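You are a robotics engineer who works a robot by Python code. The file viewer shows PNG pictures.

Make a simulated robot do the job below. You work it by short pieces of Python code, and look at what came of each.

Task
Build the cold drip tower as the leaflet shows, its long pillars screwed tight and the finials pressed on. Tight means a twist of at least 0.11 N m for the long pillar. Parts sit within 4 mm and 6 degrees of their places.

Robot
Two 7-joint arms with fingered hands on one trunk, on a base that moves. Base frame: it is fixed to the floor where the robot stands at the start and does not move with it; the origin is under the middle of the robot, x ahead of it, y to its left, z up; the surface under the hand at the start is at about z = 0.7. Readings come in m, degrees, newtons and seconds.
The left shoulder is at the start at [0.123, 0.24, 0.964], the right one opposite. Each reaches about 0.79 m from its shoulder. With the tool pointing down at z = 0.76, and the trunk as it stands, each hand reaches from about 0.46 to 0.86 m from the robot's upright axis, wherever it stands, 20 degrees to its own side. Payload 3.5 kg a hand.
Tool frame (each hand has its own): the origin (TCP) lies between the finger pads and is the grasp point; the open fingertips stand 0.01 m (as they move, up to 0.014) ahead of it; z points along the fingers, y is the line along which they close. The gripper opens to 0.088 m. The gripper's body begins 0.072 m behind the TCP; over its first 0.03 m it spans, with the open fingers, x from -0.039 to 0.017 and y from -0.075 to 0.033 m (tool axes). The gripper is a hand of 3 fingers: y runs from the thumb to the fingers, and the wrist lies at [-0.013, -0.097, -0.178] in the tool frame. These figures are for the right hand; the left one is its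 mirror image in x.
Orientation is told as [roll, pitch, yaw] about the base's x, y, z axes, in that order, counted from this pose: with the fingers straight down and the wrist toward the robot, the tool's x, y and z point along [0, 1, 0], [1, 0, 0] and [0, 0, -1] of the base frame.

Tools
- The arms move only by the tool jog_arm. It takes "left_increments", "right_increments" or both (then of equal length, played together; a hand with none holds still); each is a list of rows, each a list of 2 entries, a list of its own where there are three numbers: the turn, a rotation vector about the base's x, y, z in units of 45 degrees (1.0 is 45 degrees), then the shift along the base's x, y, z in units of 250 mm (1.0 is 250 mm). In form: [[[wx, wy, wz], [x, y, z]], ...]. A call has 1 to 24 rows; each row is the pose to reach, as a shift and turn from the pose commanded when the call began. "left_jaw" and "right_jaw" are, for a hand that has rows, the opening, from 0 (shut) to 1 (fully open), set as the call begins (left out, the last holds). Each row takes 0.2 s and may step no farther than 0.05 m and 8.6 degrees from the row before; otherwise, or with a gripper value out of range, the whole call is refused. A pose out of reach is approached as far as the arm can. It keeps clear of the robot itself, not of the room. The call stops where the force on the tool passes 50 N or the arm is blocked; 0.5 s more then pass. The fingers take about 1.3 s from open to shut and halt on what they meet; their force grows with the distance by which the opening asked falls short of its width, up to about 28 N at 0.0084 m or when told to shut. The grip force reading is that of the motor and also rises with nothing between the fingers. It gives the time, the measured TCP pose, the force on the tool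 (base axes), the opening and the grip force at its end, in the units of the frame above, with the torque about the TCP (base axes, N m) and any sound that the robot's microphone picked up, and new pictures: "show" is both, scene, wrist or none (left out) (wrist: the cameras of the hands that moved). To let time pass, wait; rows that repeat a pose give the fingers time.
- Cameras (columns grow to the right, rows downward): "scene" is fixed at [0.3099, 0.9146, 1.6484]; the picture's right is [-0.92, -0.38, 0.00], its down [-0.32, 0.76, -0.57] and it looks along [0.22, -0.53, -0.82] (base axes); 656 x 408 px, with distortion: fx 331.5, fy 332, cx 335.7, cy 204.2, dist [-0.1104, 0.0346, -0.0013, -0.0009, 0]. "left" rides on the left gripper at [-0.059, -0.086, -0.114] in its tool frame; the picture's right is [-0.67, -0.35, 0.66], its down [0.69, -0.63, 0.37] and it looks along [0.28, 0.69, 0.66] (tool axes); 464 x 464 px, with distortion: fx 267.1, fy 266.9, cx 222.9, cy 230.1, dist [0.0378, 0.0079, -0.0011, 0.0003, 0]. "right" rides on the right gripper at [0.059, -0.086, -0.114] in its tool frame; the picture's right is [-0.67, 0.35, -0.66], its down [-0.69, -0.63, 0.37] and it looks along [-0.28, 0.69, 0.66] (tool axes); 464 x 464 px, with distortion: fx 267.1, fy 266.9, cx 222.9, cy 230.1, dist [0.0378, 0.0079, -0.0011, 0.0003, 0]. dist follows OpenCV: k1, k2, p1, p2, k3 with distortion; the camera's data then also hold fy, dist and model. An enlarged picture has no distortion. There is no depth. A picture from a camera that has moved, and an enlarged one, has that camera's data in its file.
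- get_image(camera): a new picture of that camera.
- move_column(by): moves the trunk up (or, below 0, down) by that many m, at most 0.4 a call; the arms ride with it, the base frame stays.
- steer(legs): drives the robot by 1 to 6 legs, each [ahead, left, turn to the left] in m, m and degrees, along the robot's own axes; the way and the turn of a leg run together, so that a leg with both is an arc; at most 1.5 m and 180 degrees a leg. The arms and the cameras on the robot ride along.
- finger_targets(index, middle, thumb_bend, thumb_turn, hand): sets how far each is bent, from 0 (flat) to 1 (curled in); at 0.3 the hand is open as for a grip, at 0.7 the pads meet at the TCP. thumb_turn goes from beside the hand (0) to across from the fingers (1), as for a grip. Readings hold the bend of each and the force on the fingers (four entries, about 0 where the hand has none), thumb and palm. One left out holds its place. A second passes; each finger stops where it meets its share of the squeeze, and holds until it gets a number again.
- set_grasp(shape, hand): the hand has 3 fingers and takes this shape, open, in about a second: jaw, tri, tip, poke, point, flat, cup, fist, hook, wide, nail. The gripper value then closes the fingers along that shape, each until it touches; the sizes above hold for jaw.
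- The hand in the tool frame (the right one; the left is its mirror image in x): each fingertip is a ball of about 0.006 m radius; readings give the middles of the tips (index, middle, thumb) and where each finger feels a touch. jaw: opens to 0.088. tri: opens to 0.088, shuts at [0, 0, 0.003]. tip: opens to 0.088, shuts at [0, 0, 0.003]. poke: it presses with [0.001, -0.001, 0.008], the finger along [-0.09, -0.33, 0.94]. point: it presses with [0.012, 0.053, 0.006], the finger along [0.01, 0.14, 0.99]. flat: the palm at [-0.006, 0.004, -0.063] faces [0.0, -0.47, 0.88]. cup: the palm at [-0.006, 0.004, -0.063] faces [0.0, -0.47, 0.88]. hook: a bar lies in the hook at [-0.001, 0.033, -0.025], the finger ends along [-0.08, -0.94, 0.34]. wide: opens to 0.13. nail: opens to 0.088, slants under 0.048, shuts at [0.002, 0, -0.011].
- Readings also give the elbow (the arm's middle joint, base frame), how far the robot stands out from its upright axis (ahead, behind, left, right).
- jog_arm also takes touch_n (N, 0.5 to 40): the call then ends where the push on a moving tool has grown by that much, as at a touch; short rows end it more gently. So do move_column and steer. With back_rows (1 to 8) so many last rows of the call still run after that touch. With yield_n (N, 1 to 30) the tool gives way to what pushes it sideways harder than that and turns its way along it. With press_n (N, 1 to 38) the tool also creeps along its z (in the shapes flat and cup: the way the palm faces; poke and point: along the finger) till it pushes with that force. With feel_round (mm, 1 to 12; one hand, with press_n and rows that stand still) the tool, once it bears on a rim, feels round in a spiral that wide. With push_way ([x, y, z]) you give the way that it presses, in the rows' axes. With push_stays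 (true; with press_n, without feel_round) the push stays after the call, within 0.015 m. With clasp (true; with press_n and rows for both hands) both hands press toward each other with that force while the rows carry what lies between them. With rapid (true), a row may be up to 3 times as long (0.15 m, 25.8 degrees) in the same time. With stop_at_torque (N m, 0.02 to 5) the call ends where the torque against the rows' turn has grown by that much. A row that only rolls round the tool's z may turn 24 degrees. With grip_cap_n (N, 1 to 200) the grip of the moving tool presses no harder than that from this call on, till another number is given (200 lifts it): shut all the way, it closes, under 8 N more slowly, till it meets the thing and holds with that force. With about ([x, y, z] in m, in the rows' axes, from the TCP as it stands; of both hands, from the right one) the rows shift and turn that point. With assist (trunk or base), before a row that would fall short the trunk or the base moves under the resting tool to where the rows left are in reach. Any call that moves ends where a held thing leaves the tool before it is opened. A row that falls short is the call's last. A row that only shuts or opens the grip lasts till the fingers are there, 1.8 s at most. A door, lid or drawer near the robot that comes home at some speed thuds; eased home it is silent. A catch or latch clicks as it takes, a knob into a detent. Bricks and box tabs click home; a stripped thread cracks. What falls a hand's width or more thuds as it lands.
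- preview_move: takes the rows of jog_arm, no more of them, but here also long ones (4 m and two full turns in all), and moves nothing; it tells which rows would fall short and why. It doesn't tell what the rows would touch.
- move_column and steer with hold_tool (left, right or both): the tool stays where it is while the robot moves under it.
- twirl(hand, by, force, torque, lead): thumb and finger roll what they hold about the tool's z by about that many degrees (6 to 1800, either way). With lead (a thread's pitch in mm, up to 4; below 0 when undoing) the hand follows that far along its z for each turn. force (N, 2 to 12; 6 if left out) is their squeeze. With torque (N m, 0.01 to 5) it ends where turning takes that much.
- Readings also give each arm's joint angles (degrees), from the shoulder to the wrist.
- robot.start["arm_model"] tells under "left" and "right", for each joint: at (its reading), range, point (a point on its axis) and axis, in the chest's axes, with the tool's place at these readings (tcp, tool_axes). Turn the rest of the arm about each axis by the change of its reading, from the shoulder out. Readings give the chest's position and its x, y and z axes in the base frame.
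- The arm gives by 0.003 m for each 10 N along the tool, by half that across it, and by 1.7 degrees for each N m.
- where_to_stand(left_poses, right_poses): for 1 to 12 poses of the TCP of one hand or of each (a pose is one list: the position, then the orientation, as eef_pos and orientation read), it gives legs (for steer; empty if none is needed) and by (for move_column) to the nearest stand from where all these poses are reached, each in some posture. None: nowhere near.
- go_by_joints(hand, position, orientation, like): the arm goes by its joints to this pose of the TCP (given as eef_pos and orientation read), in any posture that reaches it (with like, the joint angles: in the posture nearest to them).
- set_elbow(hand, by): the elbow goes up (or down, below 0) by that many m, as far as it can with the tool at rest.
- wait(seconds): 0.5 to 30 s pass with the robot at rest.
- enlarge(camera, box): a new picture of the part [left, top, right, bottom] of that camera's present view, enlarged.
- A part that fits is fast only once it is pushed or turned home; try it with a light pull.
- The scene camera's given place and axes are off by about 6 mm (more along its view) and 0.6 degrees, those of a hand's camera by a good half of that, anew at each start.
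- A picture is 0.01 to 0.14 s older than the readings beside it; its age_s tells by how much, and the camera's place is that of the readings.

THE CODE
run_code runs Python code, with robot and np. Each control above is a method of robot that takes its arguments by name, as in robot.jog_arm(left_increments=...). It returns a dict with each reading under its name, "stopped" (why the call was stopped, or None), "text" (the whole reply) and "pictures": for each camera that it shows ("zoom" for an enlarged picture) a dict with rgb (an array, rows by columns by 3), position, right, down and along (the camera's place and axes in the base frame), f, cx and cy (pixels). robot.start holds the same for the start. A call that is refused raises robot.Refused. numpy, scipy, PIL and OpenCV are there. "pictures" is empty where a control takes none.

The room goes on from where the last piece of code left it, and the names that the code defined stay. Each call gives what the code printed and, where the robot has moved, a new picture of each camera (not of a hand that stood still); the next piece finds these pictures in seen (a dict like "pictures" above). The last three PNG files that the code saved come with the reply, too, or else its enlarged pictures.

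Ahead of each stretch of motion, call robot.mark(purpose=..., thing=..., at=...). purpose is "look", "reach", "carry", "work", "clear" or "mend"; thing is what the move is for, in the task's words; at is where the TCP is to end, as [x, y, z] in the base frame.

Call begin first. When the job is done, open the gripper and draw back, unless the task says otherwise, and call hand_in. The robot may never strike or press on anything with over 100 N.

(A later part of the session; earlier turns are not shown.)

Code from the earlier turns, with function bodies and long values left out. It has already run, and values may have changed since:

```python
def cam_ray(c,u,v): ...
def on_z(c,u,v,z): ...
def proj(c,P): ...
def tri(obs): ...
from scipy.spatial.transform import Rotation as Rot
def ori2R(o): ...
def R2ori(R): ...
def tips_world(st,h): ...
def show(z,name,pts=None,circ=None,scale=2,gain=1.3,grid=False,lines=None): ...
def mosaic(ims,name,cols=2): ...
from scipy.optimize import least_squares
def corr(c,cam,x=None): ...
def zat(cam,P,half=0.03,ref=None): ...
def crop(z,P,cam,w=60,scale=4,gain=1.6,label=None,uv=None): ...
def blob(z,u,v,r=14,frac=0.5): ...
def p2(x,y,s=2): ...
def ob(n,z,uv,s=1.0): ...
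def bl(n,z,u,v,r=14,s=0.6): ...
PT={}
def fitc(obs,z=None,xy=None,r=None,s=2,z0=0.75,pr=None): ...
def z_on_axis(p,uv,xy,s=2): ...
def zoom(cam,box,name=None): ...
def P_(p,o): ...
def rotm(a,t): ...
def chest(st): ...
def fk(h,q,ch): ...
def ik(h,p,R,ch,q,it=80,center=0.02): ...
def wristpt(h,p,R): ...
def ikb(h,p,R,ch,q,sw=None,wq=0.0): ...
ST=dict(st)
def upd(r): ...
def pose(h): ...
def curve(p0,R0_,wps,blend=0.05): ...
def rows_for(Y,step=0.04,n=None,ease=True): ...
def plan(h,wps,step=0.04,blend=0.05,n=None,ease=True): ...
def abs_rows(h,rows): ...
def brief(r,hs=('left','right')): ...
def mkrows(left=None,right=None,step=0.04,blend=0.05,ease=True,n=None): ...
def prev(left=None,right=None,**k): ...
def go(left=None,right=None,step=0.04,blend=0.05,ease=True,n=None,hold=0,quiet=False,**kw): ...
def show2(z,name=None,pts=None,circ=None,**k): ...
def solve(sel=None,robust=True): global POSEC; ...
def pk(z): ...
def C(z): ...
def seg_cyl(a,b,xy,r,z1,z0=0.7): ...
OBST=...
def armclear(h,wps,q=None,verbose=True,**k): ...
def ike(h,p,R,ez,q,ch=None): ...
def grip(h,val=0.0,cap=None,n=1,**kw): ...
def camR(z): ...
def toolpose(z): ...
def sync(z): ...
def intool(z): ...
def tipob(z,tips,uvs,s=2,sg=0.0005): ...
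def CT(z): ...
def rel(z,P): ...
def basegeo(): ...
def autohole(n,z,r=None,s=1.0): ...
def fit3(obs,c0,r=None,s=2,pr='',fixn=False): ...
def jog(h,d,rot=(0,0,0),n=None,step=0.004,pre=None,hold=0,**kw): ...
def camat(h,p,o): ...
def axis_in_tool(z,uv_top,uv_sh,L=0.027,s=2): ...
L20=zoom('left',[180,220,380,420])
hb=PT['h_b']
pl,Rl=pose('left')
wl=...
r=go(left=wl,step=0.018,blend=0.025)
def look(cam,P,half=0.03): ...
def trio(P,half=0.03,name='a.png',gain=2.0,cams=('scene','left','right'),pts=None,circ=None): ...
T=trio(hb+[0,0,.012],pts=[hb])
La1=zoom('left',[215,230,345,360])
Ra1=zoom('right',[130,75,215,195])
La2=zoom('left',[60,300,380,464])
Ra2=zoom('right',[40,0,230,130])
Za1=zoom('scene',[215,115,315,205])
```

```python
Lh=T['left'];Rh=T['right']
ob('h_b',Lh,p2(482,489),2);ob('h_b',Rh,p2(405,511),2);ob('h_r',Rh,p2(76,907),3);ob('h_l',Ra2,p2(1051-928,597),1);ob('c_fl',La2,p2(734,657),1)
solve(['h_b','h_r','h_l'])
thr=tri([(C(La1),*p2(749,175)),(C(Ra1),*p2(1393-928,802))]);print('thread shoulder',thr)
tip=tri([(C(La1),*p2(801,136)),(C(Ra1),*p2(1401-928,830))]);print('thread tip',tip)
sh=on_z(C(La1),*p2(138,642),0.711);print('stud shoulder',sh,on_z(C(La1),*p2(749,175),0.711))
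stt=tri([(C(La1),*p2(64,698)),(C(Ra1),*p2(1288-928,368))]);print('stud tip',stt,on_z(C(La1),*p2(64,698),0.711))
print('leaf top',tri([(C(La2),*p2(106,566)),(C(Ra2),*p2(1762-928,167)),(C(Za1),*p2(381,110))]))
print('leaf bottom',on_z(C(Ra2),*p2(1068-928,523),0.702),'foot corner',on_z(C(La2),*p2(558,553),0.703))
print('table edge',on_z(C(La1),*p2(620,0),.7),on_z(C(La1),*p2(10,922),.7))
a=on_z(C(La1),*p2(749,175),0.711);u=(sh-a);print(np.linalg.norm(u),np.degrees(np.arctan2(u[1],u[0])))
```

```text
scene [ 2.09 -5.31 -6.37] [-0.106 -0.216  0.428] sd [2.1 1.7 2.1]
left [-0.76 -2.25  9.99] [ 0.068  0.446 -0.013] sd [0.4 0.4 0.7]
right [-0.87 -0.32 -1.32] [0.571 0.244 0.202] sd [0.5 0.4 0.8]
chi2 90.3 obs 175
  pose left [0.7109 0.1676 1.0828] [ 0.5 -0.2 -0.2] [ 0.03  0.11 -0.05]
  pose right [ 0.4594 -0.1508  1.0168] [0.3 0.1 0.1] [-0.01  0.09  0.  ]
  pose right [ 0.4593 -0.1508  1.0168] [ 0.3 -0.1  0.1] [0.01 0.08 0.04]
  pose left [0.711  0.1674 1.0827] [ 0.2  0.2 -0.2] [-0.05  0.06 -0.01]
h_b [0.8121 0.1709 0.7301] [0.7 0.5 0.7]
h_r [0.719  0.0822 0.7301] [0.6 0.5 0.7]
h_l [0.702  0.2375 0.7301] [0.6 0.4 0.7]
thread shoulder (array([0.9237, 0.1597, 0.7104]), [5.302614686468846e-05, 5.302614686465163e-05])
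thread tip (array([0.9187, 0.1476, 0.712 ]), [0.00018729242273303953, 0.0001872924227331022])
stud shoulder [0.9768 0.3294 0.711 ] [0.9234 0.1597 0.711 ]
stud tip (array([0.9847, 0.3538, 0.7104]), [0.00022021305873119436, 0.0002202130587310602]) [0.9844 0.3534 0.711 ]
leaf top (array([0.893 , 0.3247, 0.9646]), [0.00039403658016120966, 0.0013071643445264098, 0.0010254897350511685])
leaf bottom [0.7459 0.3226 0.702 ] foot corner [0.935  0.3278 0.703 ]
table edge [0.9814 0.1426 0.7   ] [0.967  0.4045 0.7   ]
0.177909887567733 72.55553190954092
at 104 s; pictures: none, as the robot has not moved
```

```python
A0=np.array([.9235,.1597,.711]);U=(sh-A0);U[2]=0;U/=np.linalg.norm(U);G=A0+0.075*U;print(G)
robot.mark(purpose='mend',thing='long pillar',at=[float(G[0]),float(G[1]),0.7125])
r=upd(robot.set_grasp(shape='jaw',hand='left'))
w=[([.865,.215,.925],[0,-8,-5])]
prev(left=w)
r=go(left=w,step=0.035,left_jaw=0.44)
r=upd(robot.move_column(by=-0.105));brief(r);print(r['chest position'],r['chest axes'],r['trunk travel left (down, up)'])
w=[([.93,.226,.80],None),([G[0]-.002,G[1],.765],None),([G[0]-.001,G[1],.7125],None)]
prev(left=w);armclear('left',w)
```

```text
[0.946  0.2313 0.711 ]
every row is in reach
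left fingertips at the last pose, as now bent (base frame): [[0.911, 0.206, 0.928], [0.915, 0.219, 0.929], [0.818, 0.219, 0.916]]
t 107.2 stopped: None
  left [0.866, 0.2154, 0.9256] [0.2, -8.1, -5.1] F [-0.3, -0.1, 0.1] M [-0.02, 0.01, -0.03] open 0.0388 gf 0.1
     q [104.6, 40.0, -69.0, 57.1, 81.8, -69.8, 60.2] elb [0.5003, 0.3974, 1.0626] ff [0.1, 0.0, 0.0, 0.0, 0.0, 0.1]
  > left joints allow a turn about the tool's z of: [50.0, -50.0]
t 109.1 stopped: None
  left [0.8628, 0.2157, 0.8241] [0.1, -8.2, -5.3] F [0.5, 0.5, -0.8] M [0.01, -0.03, -0.01] open 0.0389 gf 0.1
     q [103.6, 44.7, -41.7, 78.7, 75.1, -97.8, 71.2] elb [0.5561, 0.4255, 0.8716] ff [0.0, 0.1, 0.0, 0.0, 0.0, 0.0]
  right [0.5821, -0.1357, 0.8263] [-0.2, -14.1, 35.2] F [0.1, -0.5, 0.4] M [0.01, 0.03, -0.06] open 0.0801 gf 0.0
     q [78.3, 127.6, -41.5, 142.7, -86.9, 29.6, -167.2] elb [0.2534, -0.4003, 1.0359] ff [0.1, 0.0, 0.0, 0.1, 0.1, 0.0]
[0.2078, 0.1007, 0.9036] [[0.8745, 0.0019, -0.485], [-0.0017, 1.0, 0.0008], [0.485, 0.0001, 0.8745]] [-0.016, 0.439]
every row is in reach
left fingertips at the last pose, as now bent (base frame): [[0.973, 0.223, 0.709], [0.974, 0.237, 0.709], [0.923, 0.232, 0.703]]
left end q [102.  33. -46.  45.  63. -67.  46.] elbow [0.563 0.369 0.847] err 0.0 close: {('upper', 'lp2'): np.float64(0.03), ('upper', 'sp1'): np.float64(-0.016), ('upper', 'sp2'): np.float64(0.006), ('upper', 'sp3'): np.float64(0.038), ('fore', 'lp2'): np.float64(0.024), ('fore', 'sp1'): np.float64(-0.013), ('fore', 'sp2'): np.float64(0.009), ('fore', 'carafe'): np.float64(0.032), ('hand', 'base'): np.float64(0.031), ('cam', 'carafe'): np.float64(0.029)}
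at 109 s; pictures: scene, right, left
```

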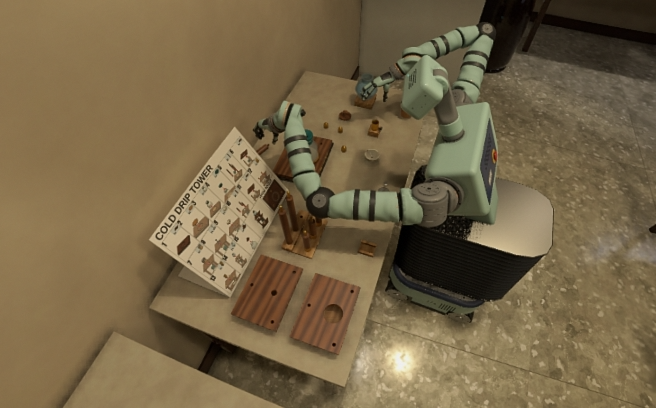

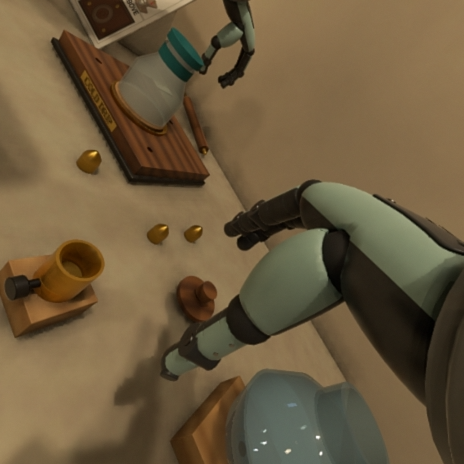

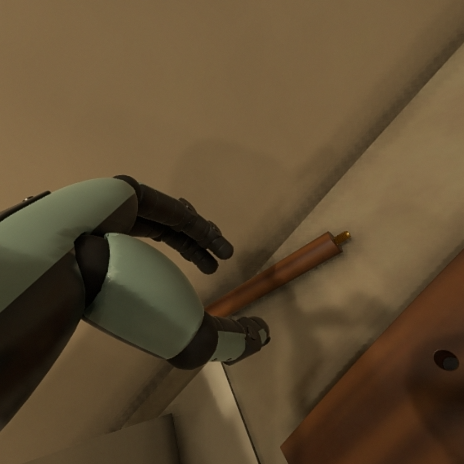

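```python
r=upd(robot.set_elbow(hand='left',by=0.13));brief(r,['left'])
armclear('left',w);prev(left=w)
Zr=zoom('scene',[265,185,345,260]);show2(Zr,'a.png',np.array([PT[n] for n in['sp1','sp2','sp3','lp2','lp3']]),gain=1.6)
La3=zoom('left',[200,200,380,380]);show2(La3,'b.png',np.array([A0,G,A0+.177*U]),gain=1.8)
```

```text
t 110.6 stopped: None
  left [0.867, 0.2151, 0.8199] [0.2, -8.0, -5.1] F [0.6, 0.3, -0.2] M [-0.03, 0.01, 0.0] open 0.0389 gf 0.0
     q [133.5, 55.8, -94.9, 79.5, 91.7, -65.4, 75.2] elb [0.5334, 0.4397, 1.0017] ff [0.1, 0.0, 0.0, 0.0, 0.0, 0.0]
left end q [119.  40. -93.  47.  90. -49.  53.] elbow [0.569 0.377 0.915] err 0.0 close: {('upper', 'sp1'): np.float64(0.039), ('fore', 'lp2'): np.float64(0.04), ('fore', 'carafe'): np.float64(0.036), ('hand', 'base'): np.float64(0.031), ('cam', 'carafe'): np.float64(0.03)}
every row is in reach
left fingertips at the last pose, as now bent (base frame): [[0.968, 0.223, 0.713], [0.97, 0.237, 0.713], [0.918, 0.233, 0.707]]
at 111 s; pictures: scene, a.png, b.png
```

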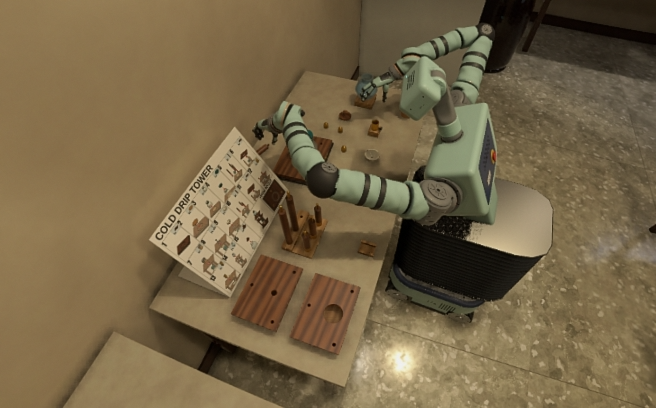

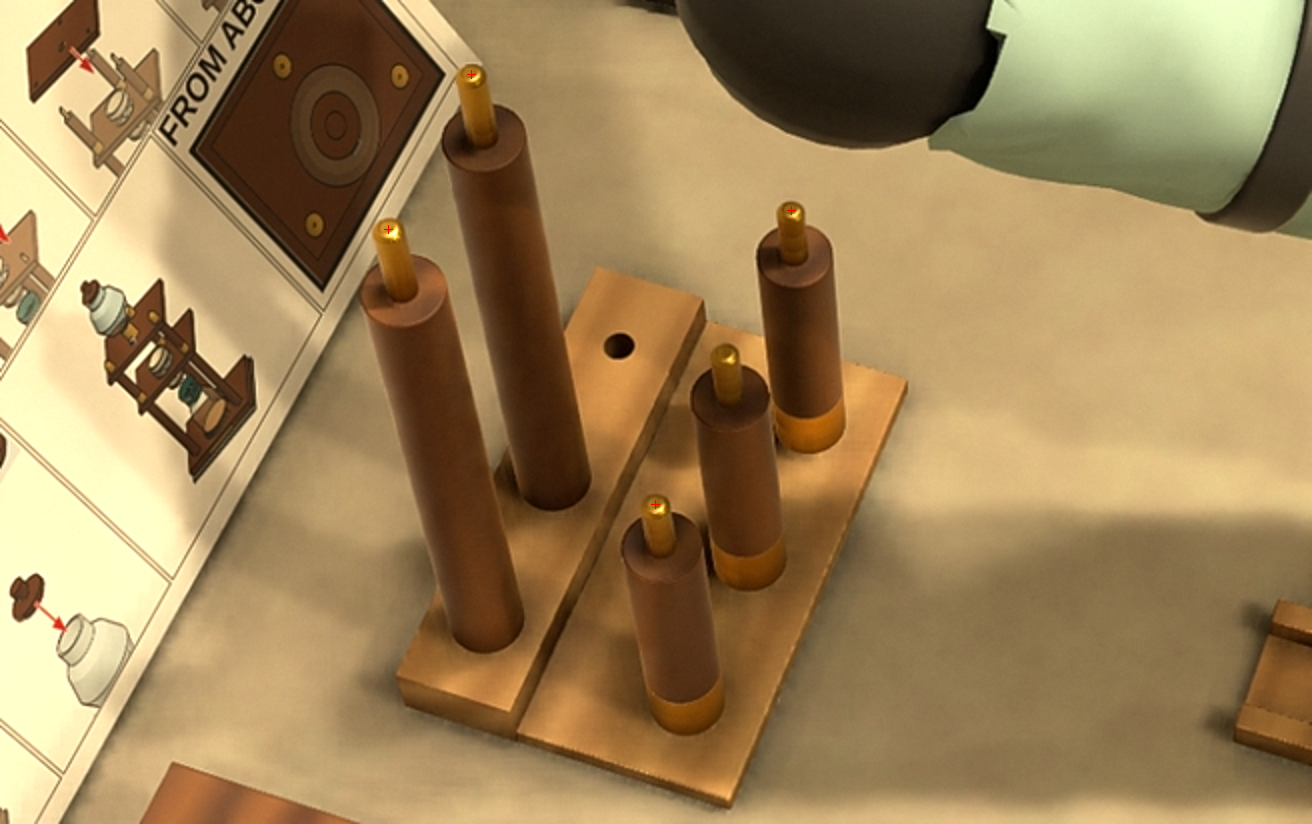

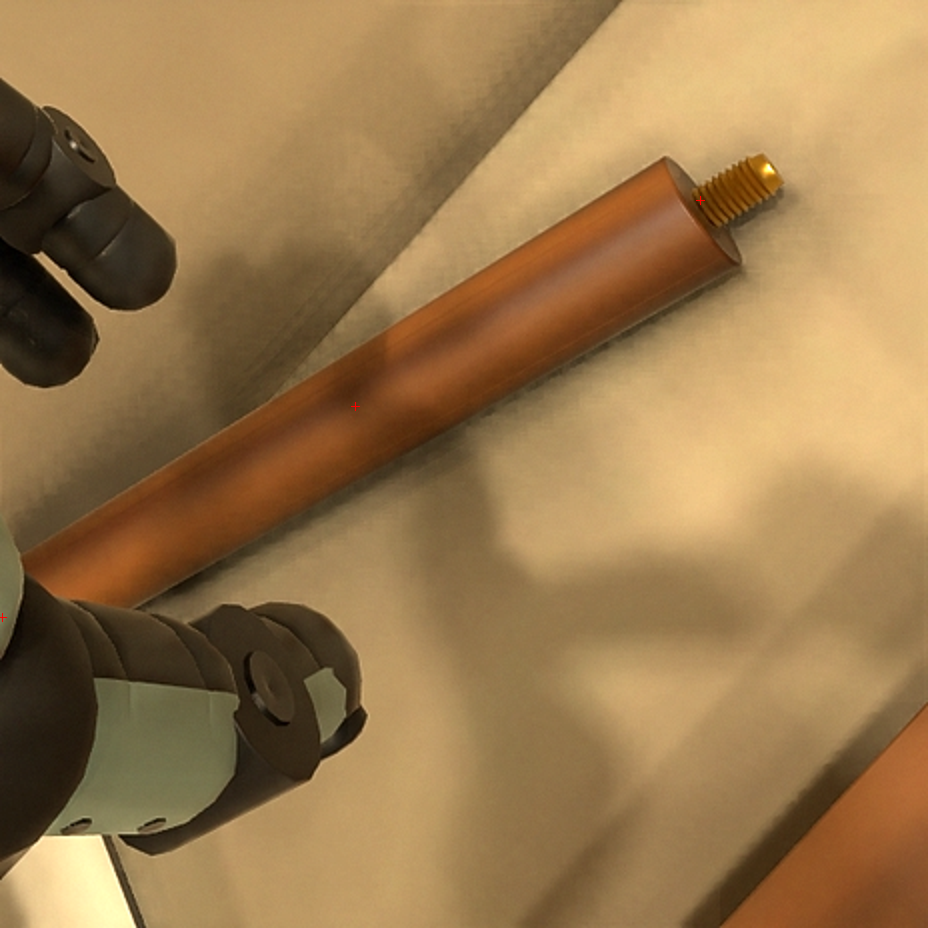

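```python
w=[([.93,.226,.795],None),([G[0]-.002,G[1],.77],None),([G[0]-.002,G[1],.742],None)]
r=go(left=w,step=0.022,blend=0.02)
La4=zoom('left',[190,190,400,400]);show2(La4,'a.png',np.array([A0,G,A0+.177*U]),gain=1.8)
Za4=zoom('scene',[235,95,335,175]);show2(Za4,'b.png',None,gain=1.6)
Ra4=zoom('right',[140,0,290,150]);show2(Ra4,'c.png',None,gain=1.8)
```

```text
t 112.6 stopped: None
  left [0.9431, 0.2313, 0.7421] [0.2, -7.9, -5.1] F [0.9, -0.2, 0.4] M [-0.01, 0.03, 0.02] open 0.0389 gf 0.1
     q [122.4, 42.4, -93.2, 50.4, 92.6, -52.5, 54.5] elb [0.5622, 0.3841, 0.9373] ff [0.0, 0.0, 0.0, 0.0, 0.0, 0.1]
  > left joints allow a turn about the tool's z of: [30.0, -40.0]
at 113 s; pictures: scene, left, a.png, b.png, c.png
```

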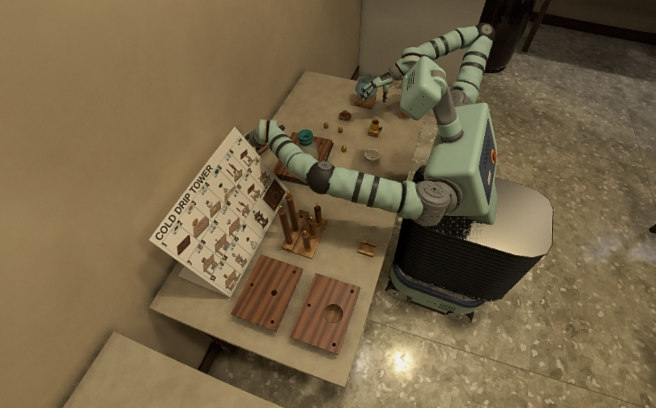

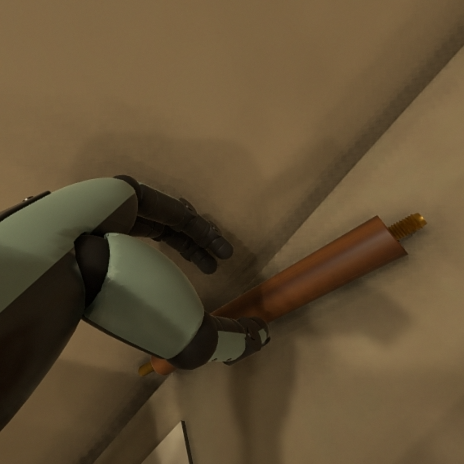

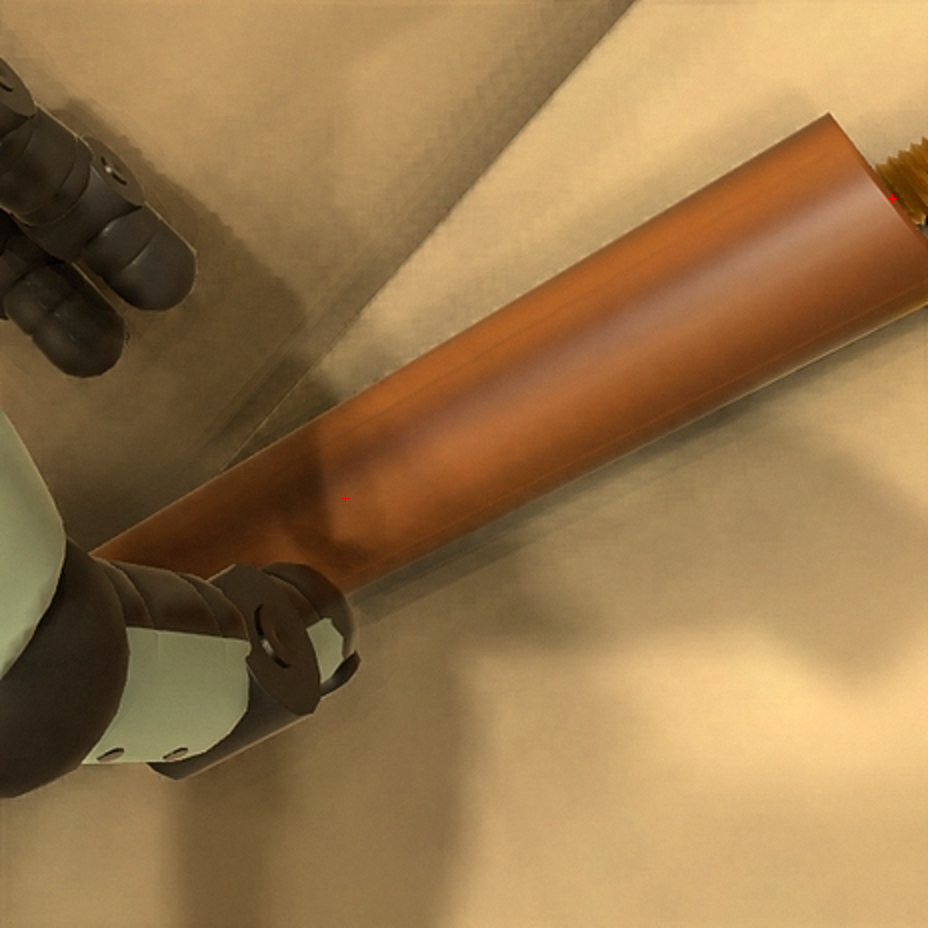

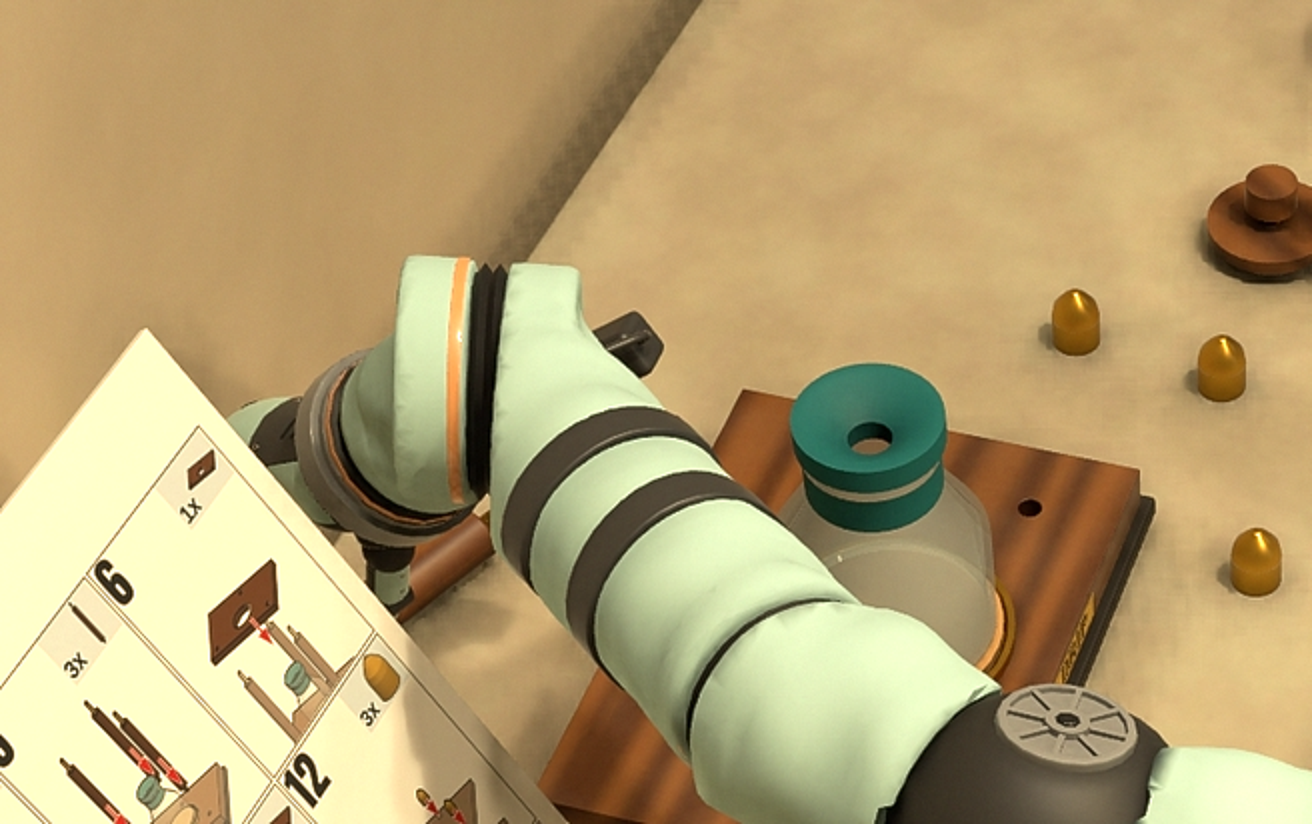

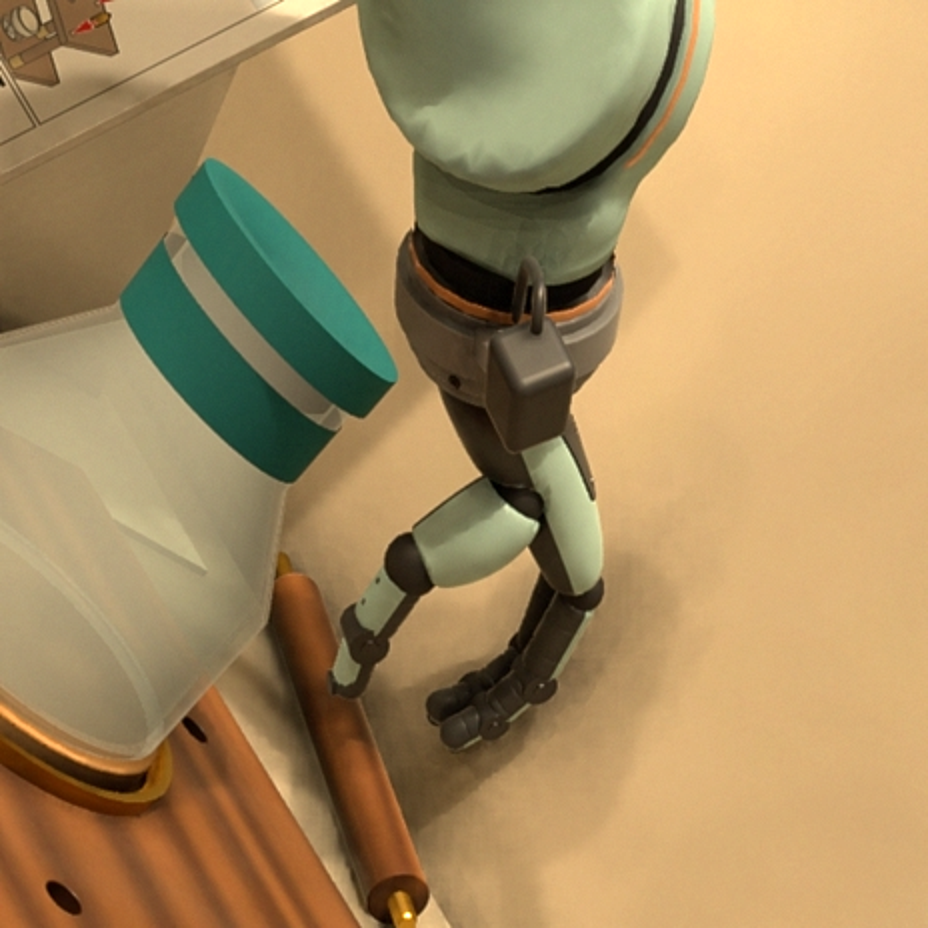

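```python
print(rel(La4,G))
r=jog('left',[0.0015,0,-0.0298],pre=0.3,step=0.005,touch_n=2.5)
if r['stopped'] is None or r['left_eef_pos'][2]<0.7145:
    r=grip('left',0.0,14,n=2)
La5=zoom('left',[130,150,440,420]);show2(La5,'a.png',None,gain=1.8)
Ra5=zoom('right',[160,60,260,170]);show2(Ra5,'b.png',None,gain=1.8)
```

```text
[-0.0005 -0.0021  0.0317]
t 114.5 stopped: stopped in row 6 (left hand): the force on the tool changed by as much as was asked; the commanded pose now lies on the row's line, as far along as the tool got
  left [0.9437, 0.2299, 0.7165] [0.2, -7.9, -5.1] F [-1.2, -0.6, -0.1] M [0.01, -0.02, 0.0] open 0.039 gf 0.0
     q [120.0, 41.3, -93.3, 49.7, 89.9, -50.0, 55.2] elb [0.5657, 0.384, 0.9209] ff [0.0, 0.1, 0.0, 0.1, 0.0, 0.0]
  > left joints allow a turn about the tool's z of: [30.0, -40.0]
  > stopped in row 6 (left hand): the force on the tool changed by as much as was asked; the commanded pose now lies on the row's line, as far along as the tool got
at 115 s; pictures: scene, left, a.png, b.png
```

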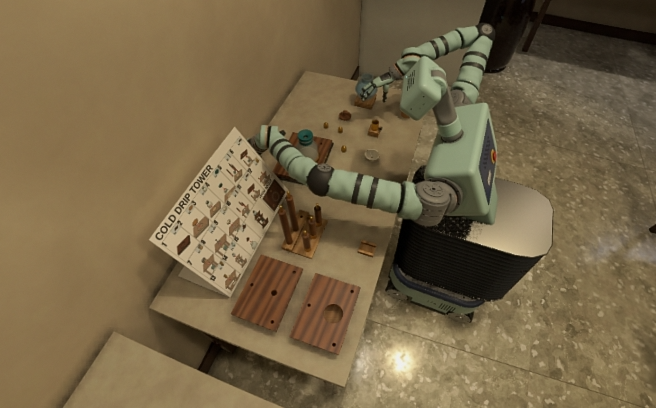

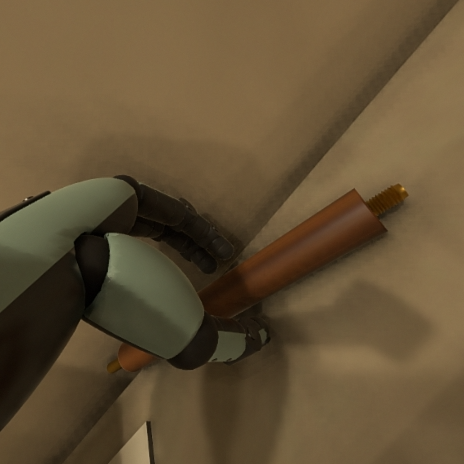

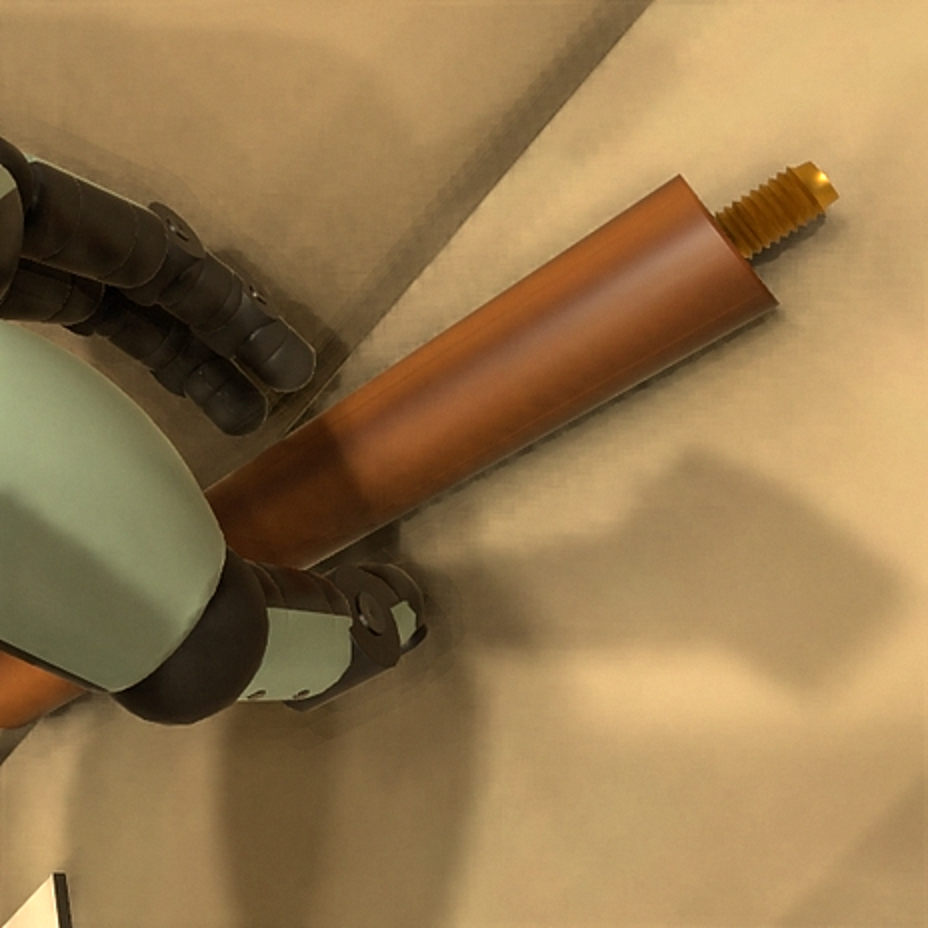

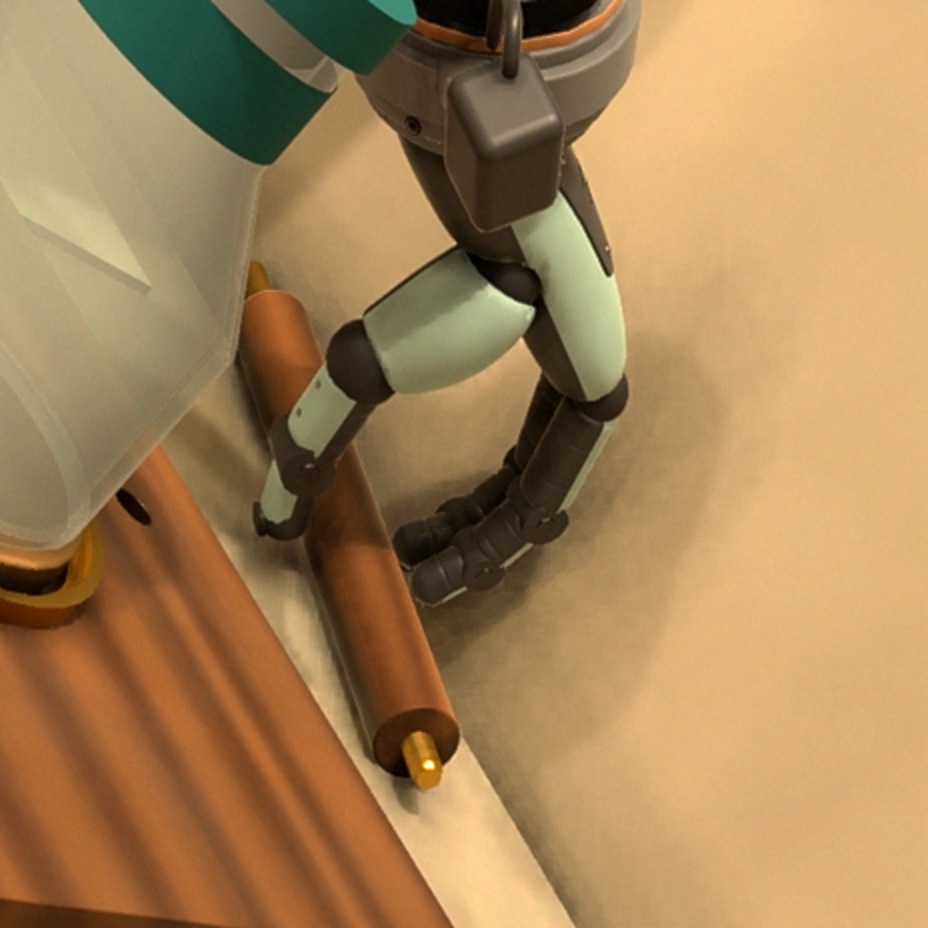

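```python
print(toolpose(La5)[0],toolpose(La4)[0])
def cyl_fit(obs,x0,d0,r=0.011,s=2,cam=C):
    rays=[]
    for p,pts in obs:
        c=cam(p);d=cam_ray(c,*np.array([p2(*q,s) for q in pts]).T);rays+= [(c['position'],v/np.linalg.norm(v)) for v in d]
    d0=np.array(d0,float)/np.linalg.norm(d0);e1=np.cross(d0,[0.3,0.5,0.8]);e1/=np.linalg.norm(e1);e2=np.cross(d0,e1)
    def un(x):
        d=d0+x[2]*e1+x[3]*e2;return np.array(x0)+x[0]*e1+x[1]*e2,d/np.linalg.norm(d)
    def f(x):
        P,d=un(x);o=[]
        for c,v in rays:
            n=np.cross(d,v);n/=np.linalg.norm(n);o.append(abs((P-c)@n)-r)
        return np.array(o)
    s_=least_squares(f,np.zeros(4),x_scale=[.001,.001,.01,.01]);P,d=un(s_.x);print('cyl',P,d,'rms',round(1000*np.sqrt(np.mean(s_.fun**2)),2));return P,d
P,d=cyl_fit([(La5,[(680,175),(500,297),(320,415),(210,490),(778,303),(560,432),(400,520),(310,568)])],[0,0,0.003],[1,0.2,0],cam=CT)
print(tri([(C(Ra5),*p2(280,515))]+[(C(La5),*p2(395,598))]))
print(tips_world(ST,'left'))
r=upd(robot.wait(seconds=0.5));print(r['left_wrist_force'],r['left_moment'],r['left_eef_pos'])
```

```text
[0.9445 0.231  0.7164] [0.9436 0.2319 0.7427]
cyl [ 0.     -0.0001  0.0054] [0.9798 0.1993 0.0163] rms 0.23
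(array([0.9195, 0.2306, 0.7105]), [0.0002324350924861704, 0.00023243509248623202])
[[0.9683 0.2224 0.7175]
 [0.9688 0.2379 0.7172]
 [0.9183 0.2322 0.7111]]
[0.0, -0.4, -0.6] [0.02, 0.01, -0.01] [0.9437, 0.2299, 0.7166]
at 115 s; pictures: scene
```

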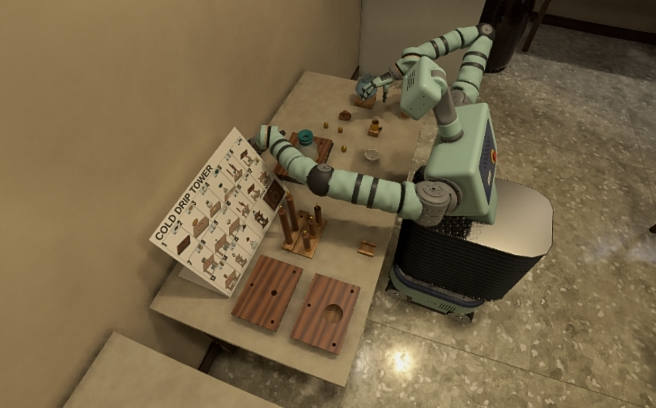

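```python
r=jog('left',[0.0,0,-0.0033],n=2,touch_n=4)
if r['stopped'] is None:
    r=grip('left',0.0,14,n=3)
La5=zoom('left',[100,150,440,420]);show2(La5,'a.png',None,gain=1.8)
Ra5=zoom('right',[160,60,260,170]);show2(Ra5,'b.png',None,gain=1.8)
```

```text
t 115.7 stopped: None
  left [0.9453, 0.2296, 0.714] [0.2, -8.0, -5.1] F [0.4, 0.1, 0.6] M [-0.03, 0.04, -0.01] open 0.039 gf 0.1
     q [119.7, 41.1, -93.4, 49.6, 89.6, -49.6, 55.3] elb [0.5715, 0.384, 0.9179] ff [0.0, 0.0, 0.1, 0.1, 1.2, 0.0]
  > left joints allow a turn about the tool's z of: [30.0, -40.0]
t 117.6 stopped: None
  left [0.9458, 0.2291, 0.7134] [0.0, -8.0, -5.2] F [-0.1, -0.8, 0.3] M [0.0, -0.03, 0.0] open 0.0187 gf 14.1
     q [119.6, 41.1, -93.4, 49.6, 89.5, -49.6, 55.3] elb [0.5715, 0.384, 0.9179] ff [7.4, 4.3, 0.2, 0.0, 11.9, 0.0]
  > left joints allow a turn about the tool's z of: [30.0, -40.0]
   tips [[-0.0057, 0.0127, 0.0025], [0.0091, 0.0147, 0.0032], [-0.0006, -0.0162, 0.0024]]
at 118 s; pictures: scene, left, a.png, b.png
```

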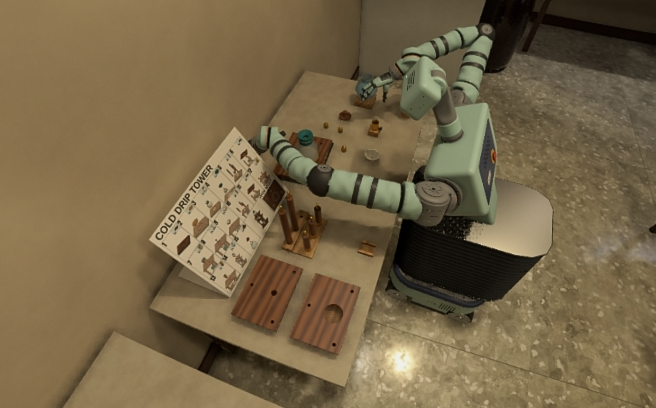

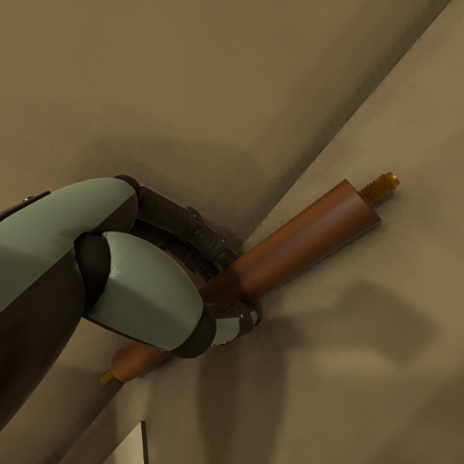

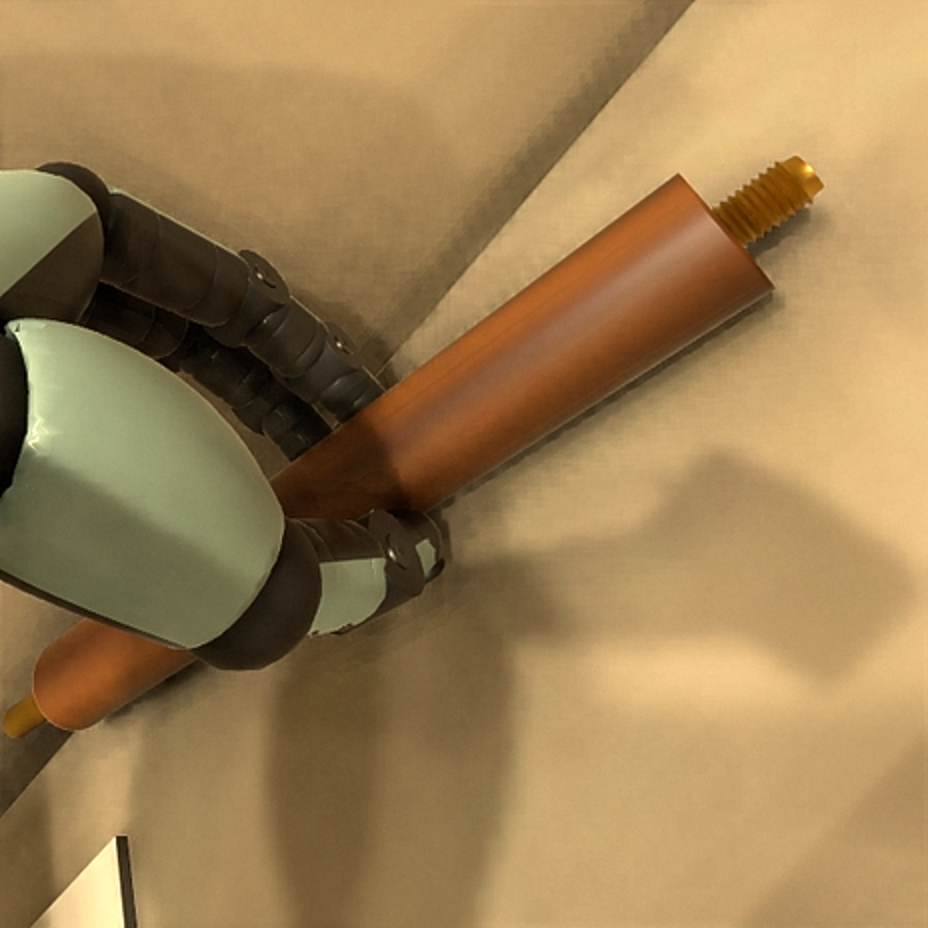

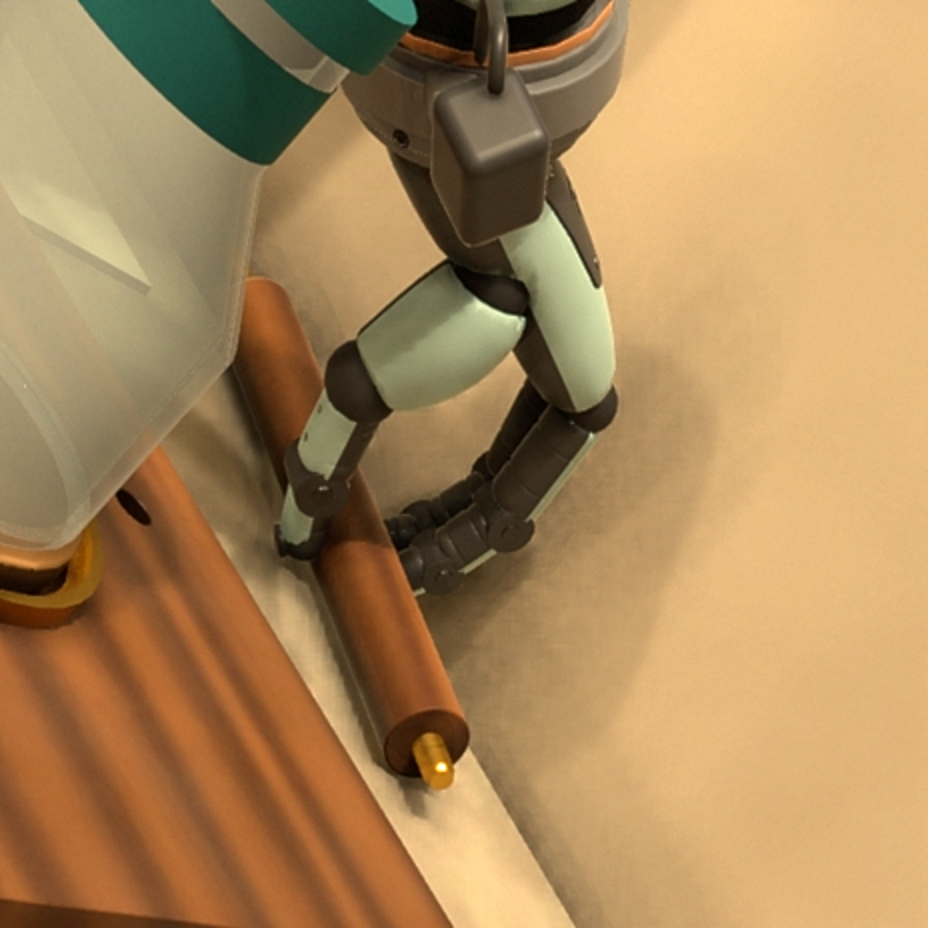

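```python
P,d=cyl_fit([(La5,[(679,174),(520,288),(390,386),(275,478),(775,289),(600,402),(450,498),(160,680),(70,627)])],[0,0,0.003],[1,0.2,0],cam=CT)
pl,Rl=pose('left')
w1=[([.94,.225,.75],None),([.915,.12,.80],None),([.82,.04,.80],None)]
prev(left=w1,step=0.022,blend=0.03);q1=armclear('left',w1,step=0.022,blend=0.03)
CH_HI=(np.array([0.1505,0.1004,1.0332]),np.array([[0.9562,0.0016,-0.2928],[-0.0016,1.0,0.0001],[0.2928,0.0004,0.9562]]).T)
def Rside(psi,up=1):
    z=np.array([np.cos(np.radians(psi)),np.sin(np.radians(psi)),0]);x=np.array([0,0,up*1.0]);return np.stack([x,np.cross(z,x),z],1)
q,e,ea,pts=ikb('left',[.82,.04,.905],Rl,CH_HI,q1,None,0.002);print(np.degrees(q).round(),e,pts[3])
for psi in (-45,-30,-10,10):
    Y=rows_for(curve([.82,.04,.905],Rl,[([.63,0.0,.86],Rside(psi))]),n=20);qq=q.copy();mx=0
    for y in Y:
        qq,e,ea,pts=ikb('left',y[:3],Rot.from_rotvec(y[3:]).as_matrix()@Rl,CH_HI,qq,None,0.002);mx=max(mx,e+ea*.003)
    print(psi,np.degrees(np.linalg.norm(Y[-1,3:])).round(),np.degrees(qq).round(),round(mx,4),pts[3].round(3),pts[5].round(3))
```

```text
cyl [ 0.0001 -0.0005  0.0002] [0.9843 0.1712 0.0421] rms 0.29
every row is in reach
left fingertips at the last pose, as now bent (base frame): [[0.83, 0.034, 0.798], [0.834, 0.049, 0.799], [0.803, 0.043, 0.795]]
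left end q [138.  31. -98.  72.  91. -72.  95.] elbow [0.557 0.309 1.001] err 0.0 close: {('fore', 'lp2'): np.float64(0.039), ('fore', 'carafe'): np.float64(0.04), ('cam', 'carafe'): np.float64(0.026)}
[120.  18. -97.  48.  93. -63.  78.] 3.4307020215765573e-05 [0.5    0.2668 1.0974]
-45 140.0 [ 117.   35. -128.   99.  -69.  -60.  110.] 0.0 [0.506 0.366 1.093] [0.573 0.194 0.873]
-30 130.0 [ 123.   29. -133.  108.  -35.  -73.   95.] 0.0 [0.504 0.327 1.114] [0.524 0.173 0.873]
-10 118.0 [ 128.   17. -133.  112.    5.  -93.   93.] 0.0 [0.492 0.262 1.125] [0.472 0.126 0.873]
10 108.0 [ 132.    5. -129.  108.   41. -108.   98.] 0.0 [0.468 0.197 1.126] [0.438 0.065 0.873]
at 118 s; pictures: scene
```

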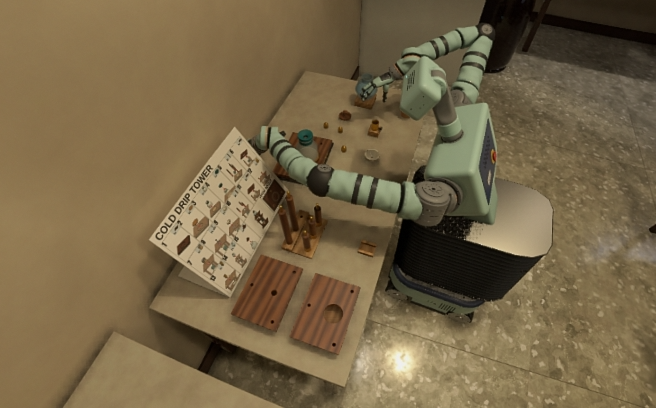

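```python
robot.mark(purpose='mend',thing='long pillar',at=[0.63,0.0,0.86])
r=go(left=w1,step=0.02,blend=0.03)
La6=zoom('left',[100,150,440,420]);show2(La6,'a.png',None,gain=1.8)
```

```text
t 121.3 stopped: None
  left [0.8171, 0.0416, 0.7998] [0.1, -8.0, -5.0] F [0.4, -0.5, -0.8] M [-0.02, -0.01, 0.0] open 0.0176 gf 14.3
     q [138.3, 32.2, -97.1, 73.6, 91.5, -73.6, 96.4] elb [0.5554, 0.3116, 1.0045] ff [7.5, 4.2, 0.1, 0.0, 11.8, 0.0]
  > left joints allow a turn about the tool's z of: [90.0, -40.0]
at 121 s; pictures: scene, left, a.png
```

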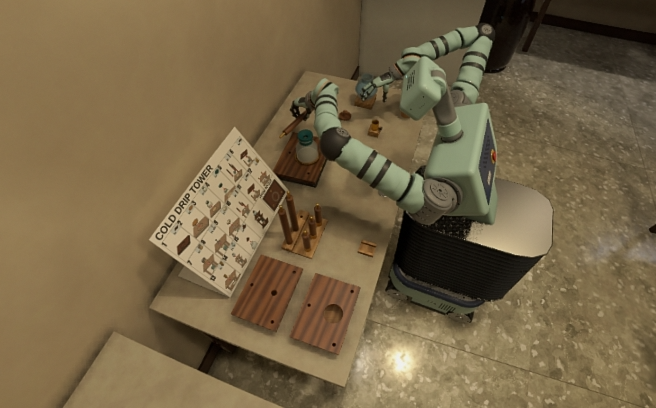

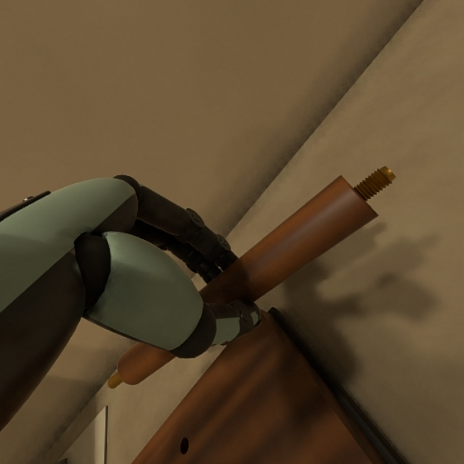

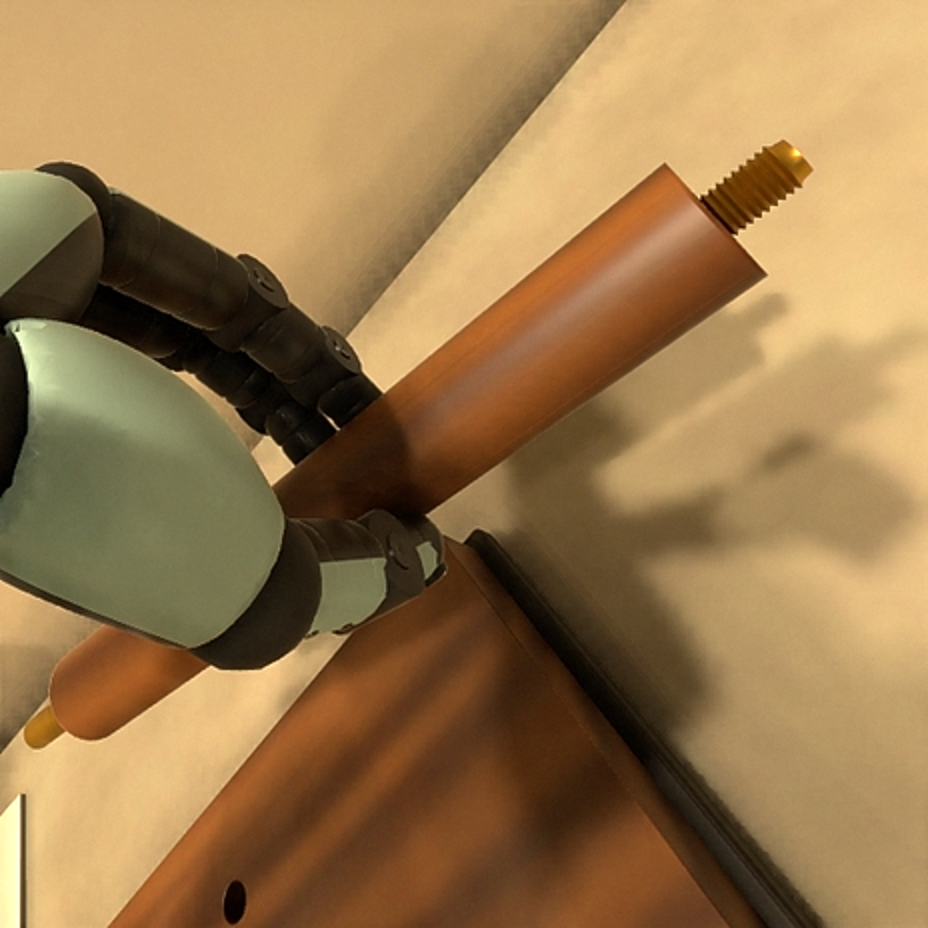

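```python
r=upd(robot.move_column(by=0.105));brief(r);print(r['chest position'],r['trunk travel left (down, up)'])
La6=zoom('left',[100,150,440,420]);show2(La6,'a.png',None,gain=1.8)
P,d=cyl_fit([(La6,[(665,164),(520,280),(390,387),(275,487),(767,275),(600,393),(450,502),(160,697),(85,640)])],[0,0,0.003],[1,0.2,0],cam=CT)
def align(R,a_tool,b):
    a=R@a_tool;v=np.cross(a,b);ang=np.arctan2(np.linalg.norm(v),a@b)
    return Rot.from_rotvec(v/max(np.linalg.norm(v),1e-9)*ang).as_matrix()@R
RH=align(Rside(-30),d,np.array([0,0,1.]));print(RH)
pl,Rl=pose('left')
wl=[([.72,.02,.90],Rot.from_rotvec(0.5*Rot.from_matrix(RH@Rl.T).as_rotvec()).as_matrix()@Rl),([.63,0.0,.86],RH)]
wr=[([.585,-.125,1.02],[0,-7,20]),([.62,-.03,1.04],[0,0,10])]
prev(left=wl,right=wr,step=0.035);armclear('left',wl);armclear('right',wr)
```

```text
t 123.1 stopped: None
  left [0.8193, 0.0409, 0.9022] [0.1, -7.9, -5.3] F [0.5, 0.3, 0.2] M [-0.03, 0.01, 0.0] open 0.0176 gf 14.4
     q [106.7, 17.5, -64.1, 50.8, 70.6, -80.7, 77.6] elb [0.5065, 0.2828, 1.039] ff [7.5, 4.1, 0.1, 0.1, 11.8, 0.0]
  right [0.5837, -0.1367, 0.9277] [0.0, -14.0, 35.2] F [1.0, 0.0, 0.4] M [-0.01, -0.01, -0.02] open 0.0801 gf 0.1
     q [49.5, 103.2, -25.0, 132.2, -106.6, 43.2, -166.5] elb [0.2647, -0.4252, 1.0915] ff [0.0, 0.1, 0.0, 0.0, 0.1, 0.0]
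[0.1518, 0.0986, 1.0324] [-0.118, 0.336]
cyl [ 0.0001 -0.0004  0.0016] [0.9824 0.1598 0.097 ] rms 0.34
[[-0.0041 -0.5003  0.8658]
 [ 0.1869 -0.851  -0.4909]
 [ 0.9824  0.1598  0.097 ]]
every row is in reach
left fingertips at the last pose, as now bent (base frame): [[0.626, -0.012, 0.86], [0.625, -0.011, 0.874], [0.639, 0.014, 0.86]]
right fingertips at the last pose, as now bent (base frame): [[0.664, -0.016, 1.038], [0.667, -0.03, 1.038], [0.575, -0.037, 1.038]]
left end q [ 100.   38. -110.  105.  -54.  -61.   85.] elbow [0.505 0.398 1.016] err 0.0 close: {}
right end q [ 108.   67.  -53.  114. -137.  112. -155.] elbow [ 0.442 -0.315  1.117] err 0.0 close: {}
at 123 s; pictures: scene, right, left, a.png
```

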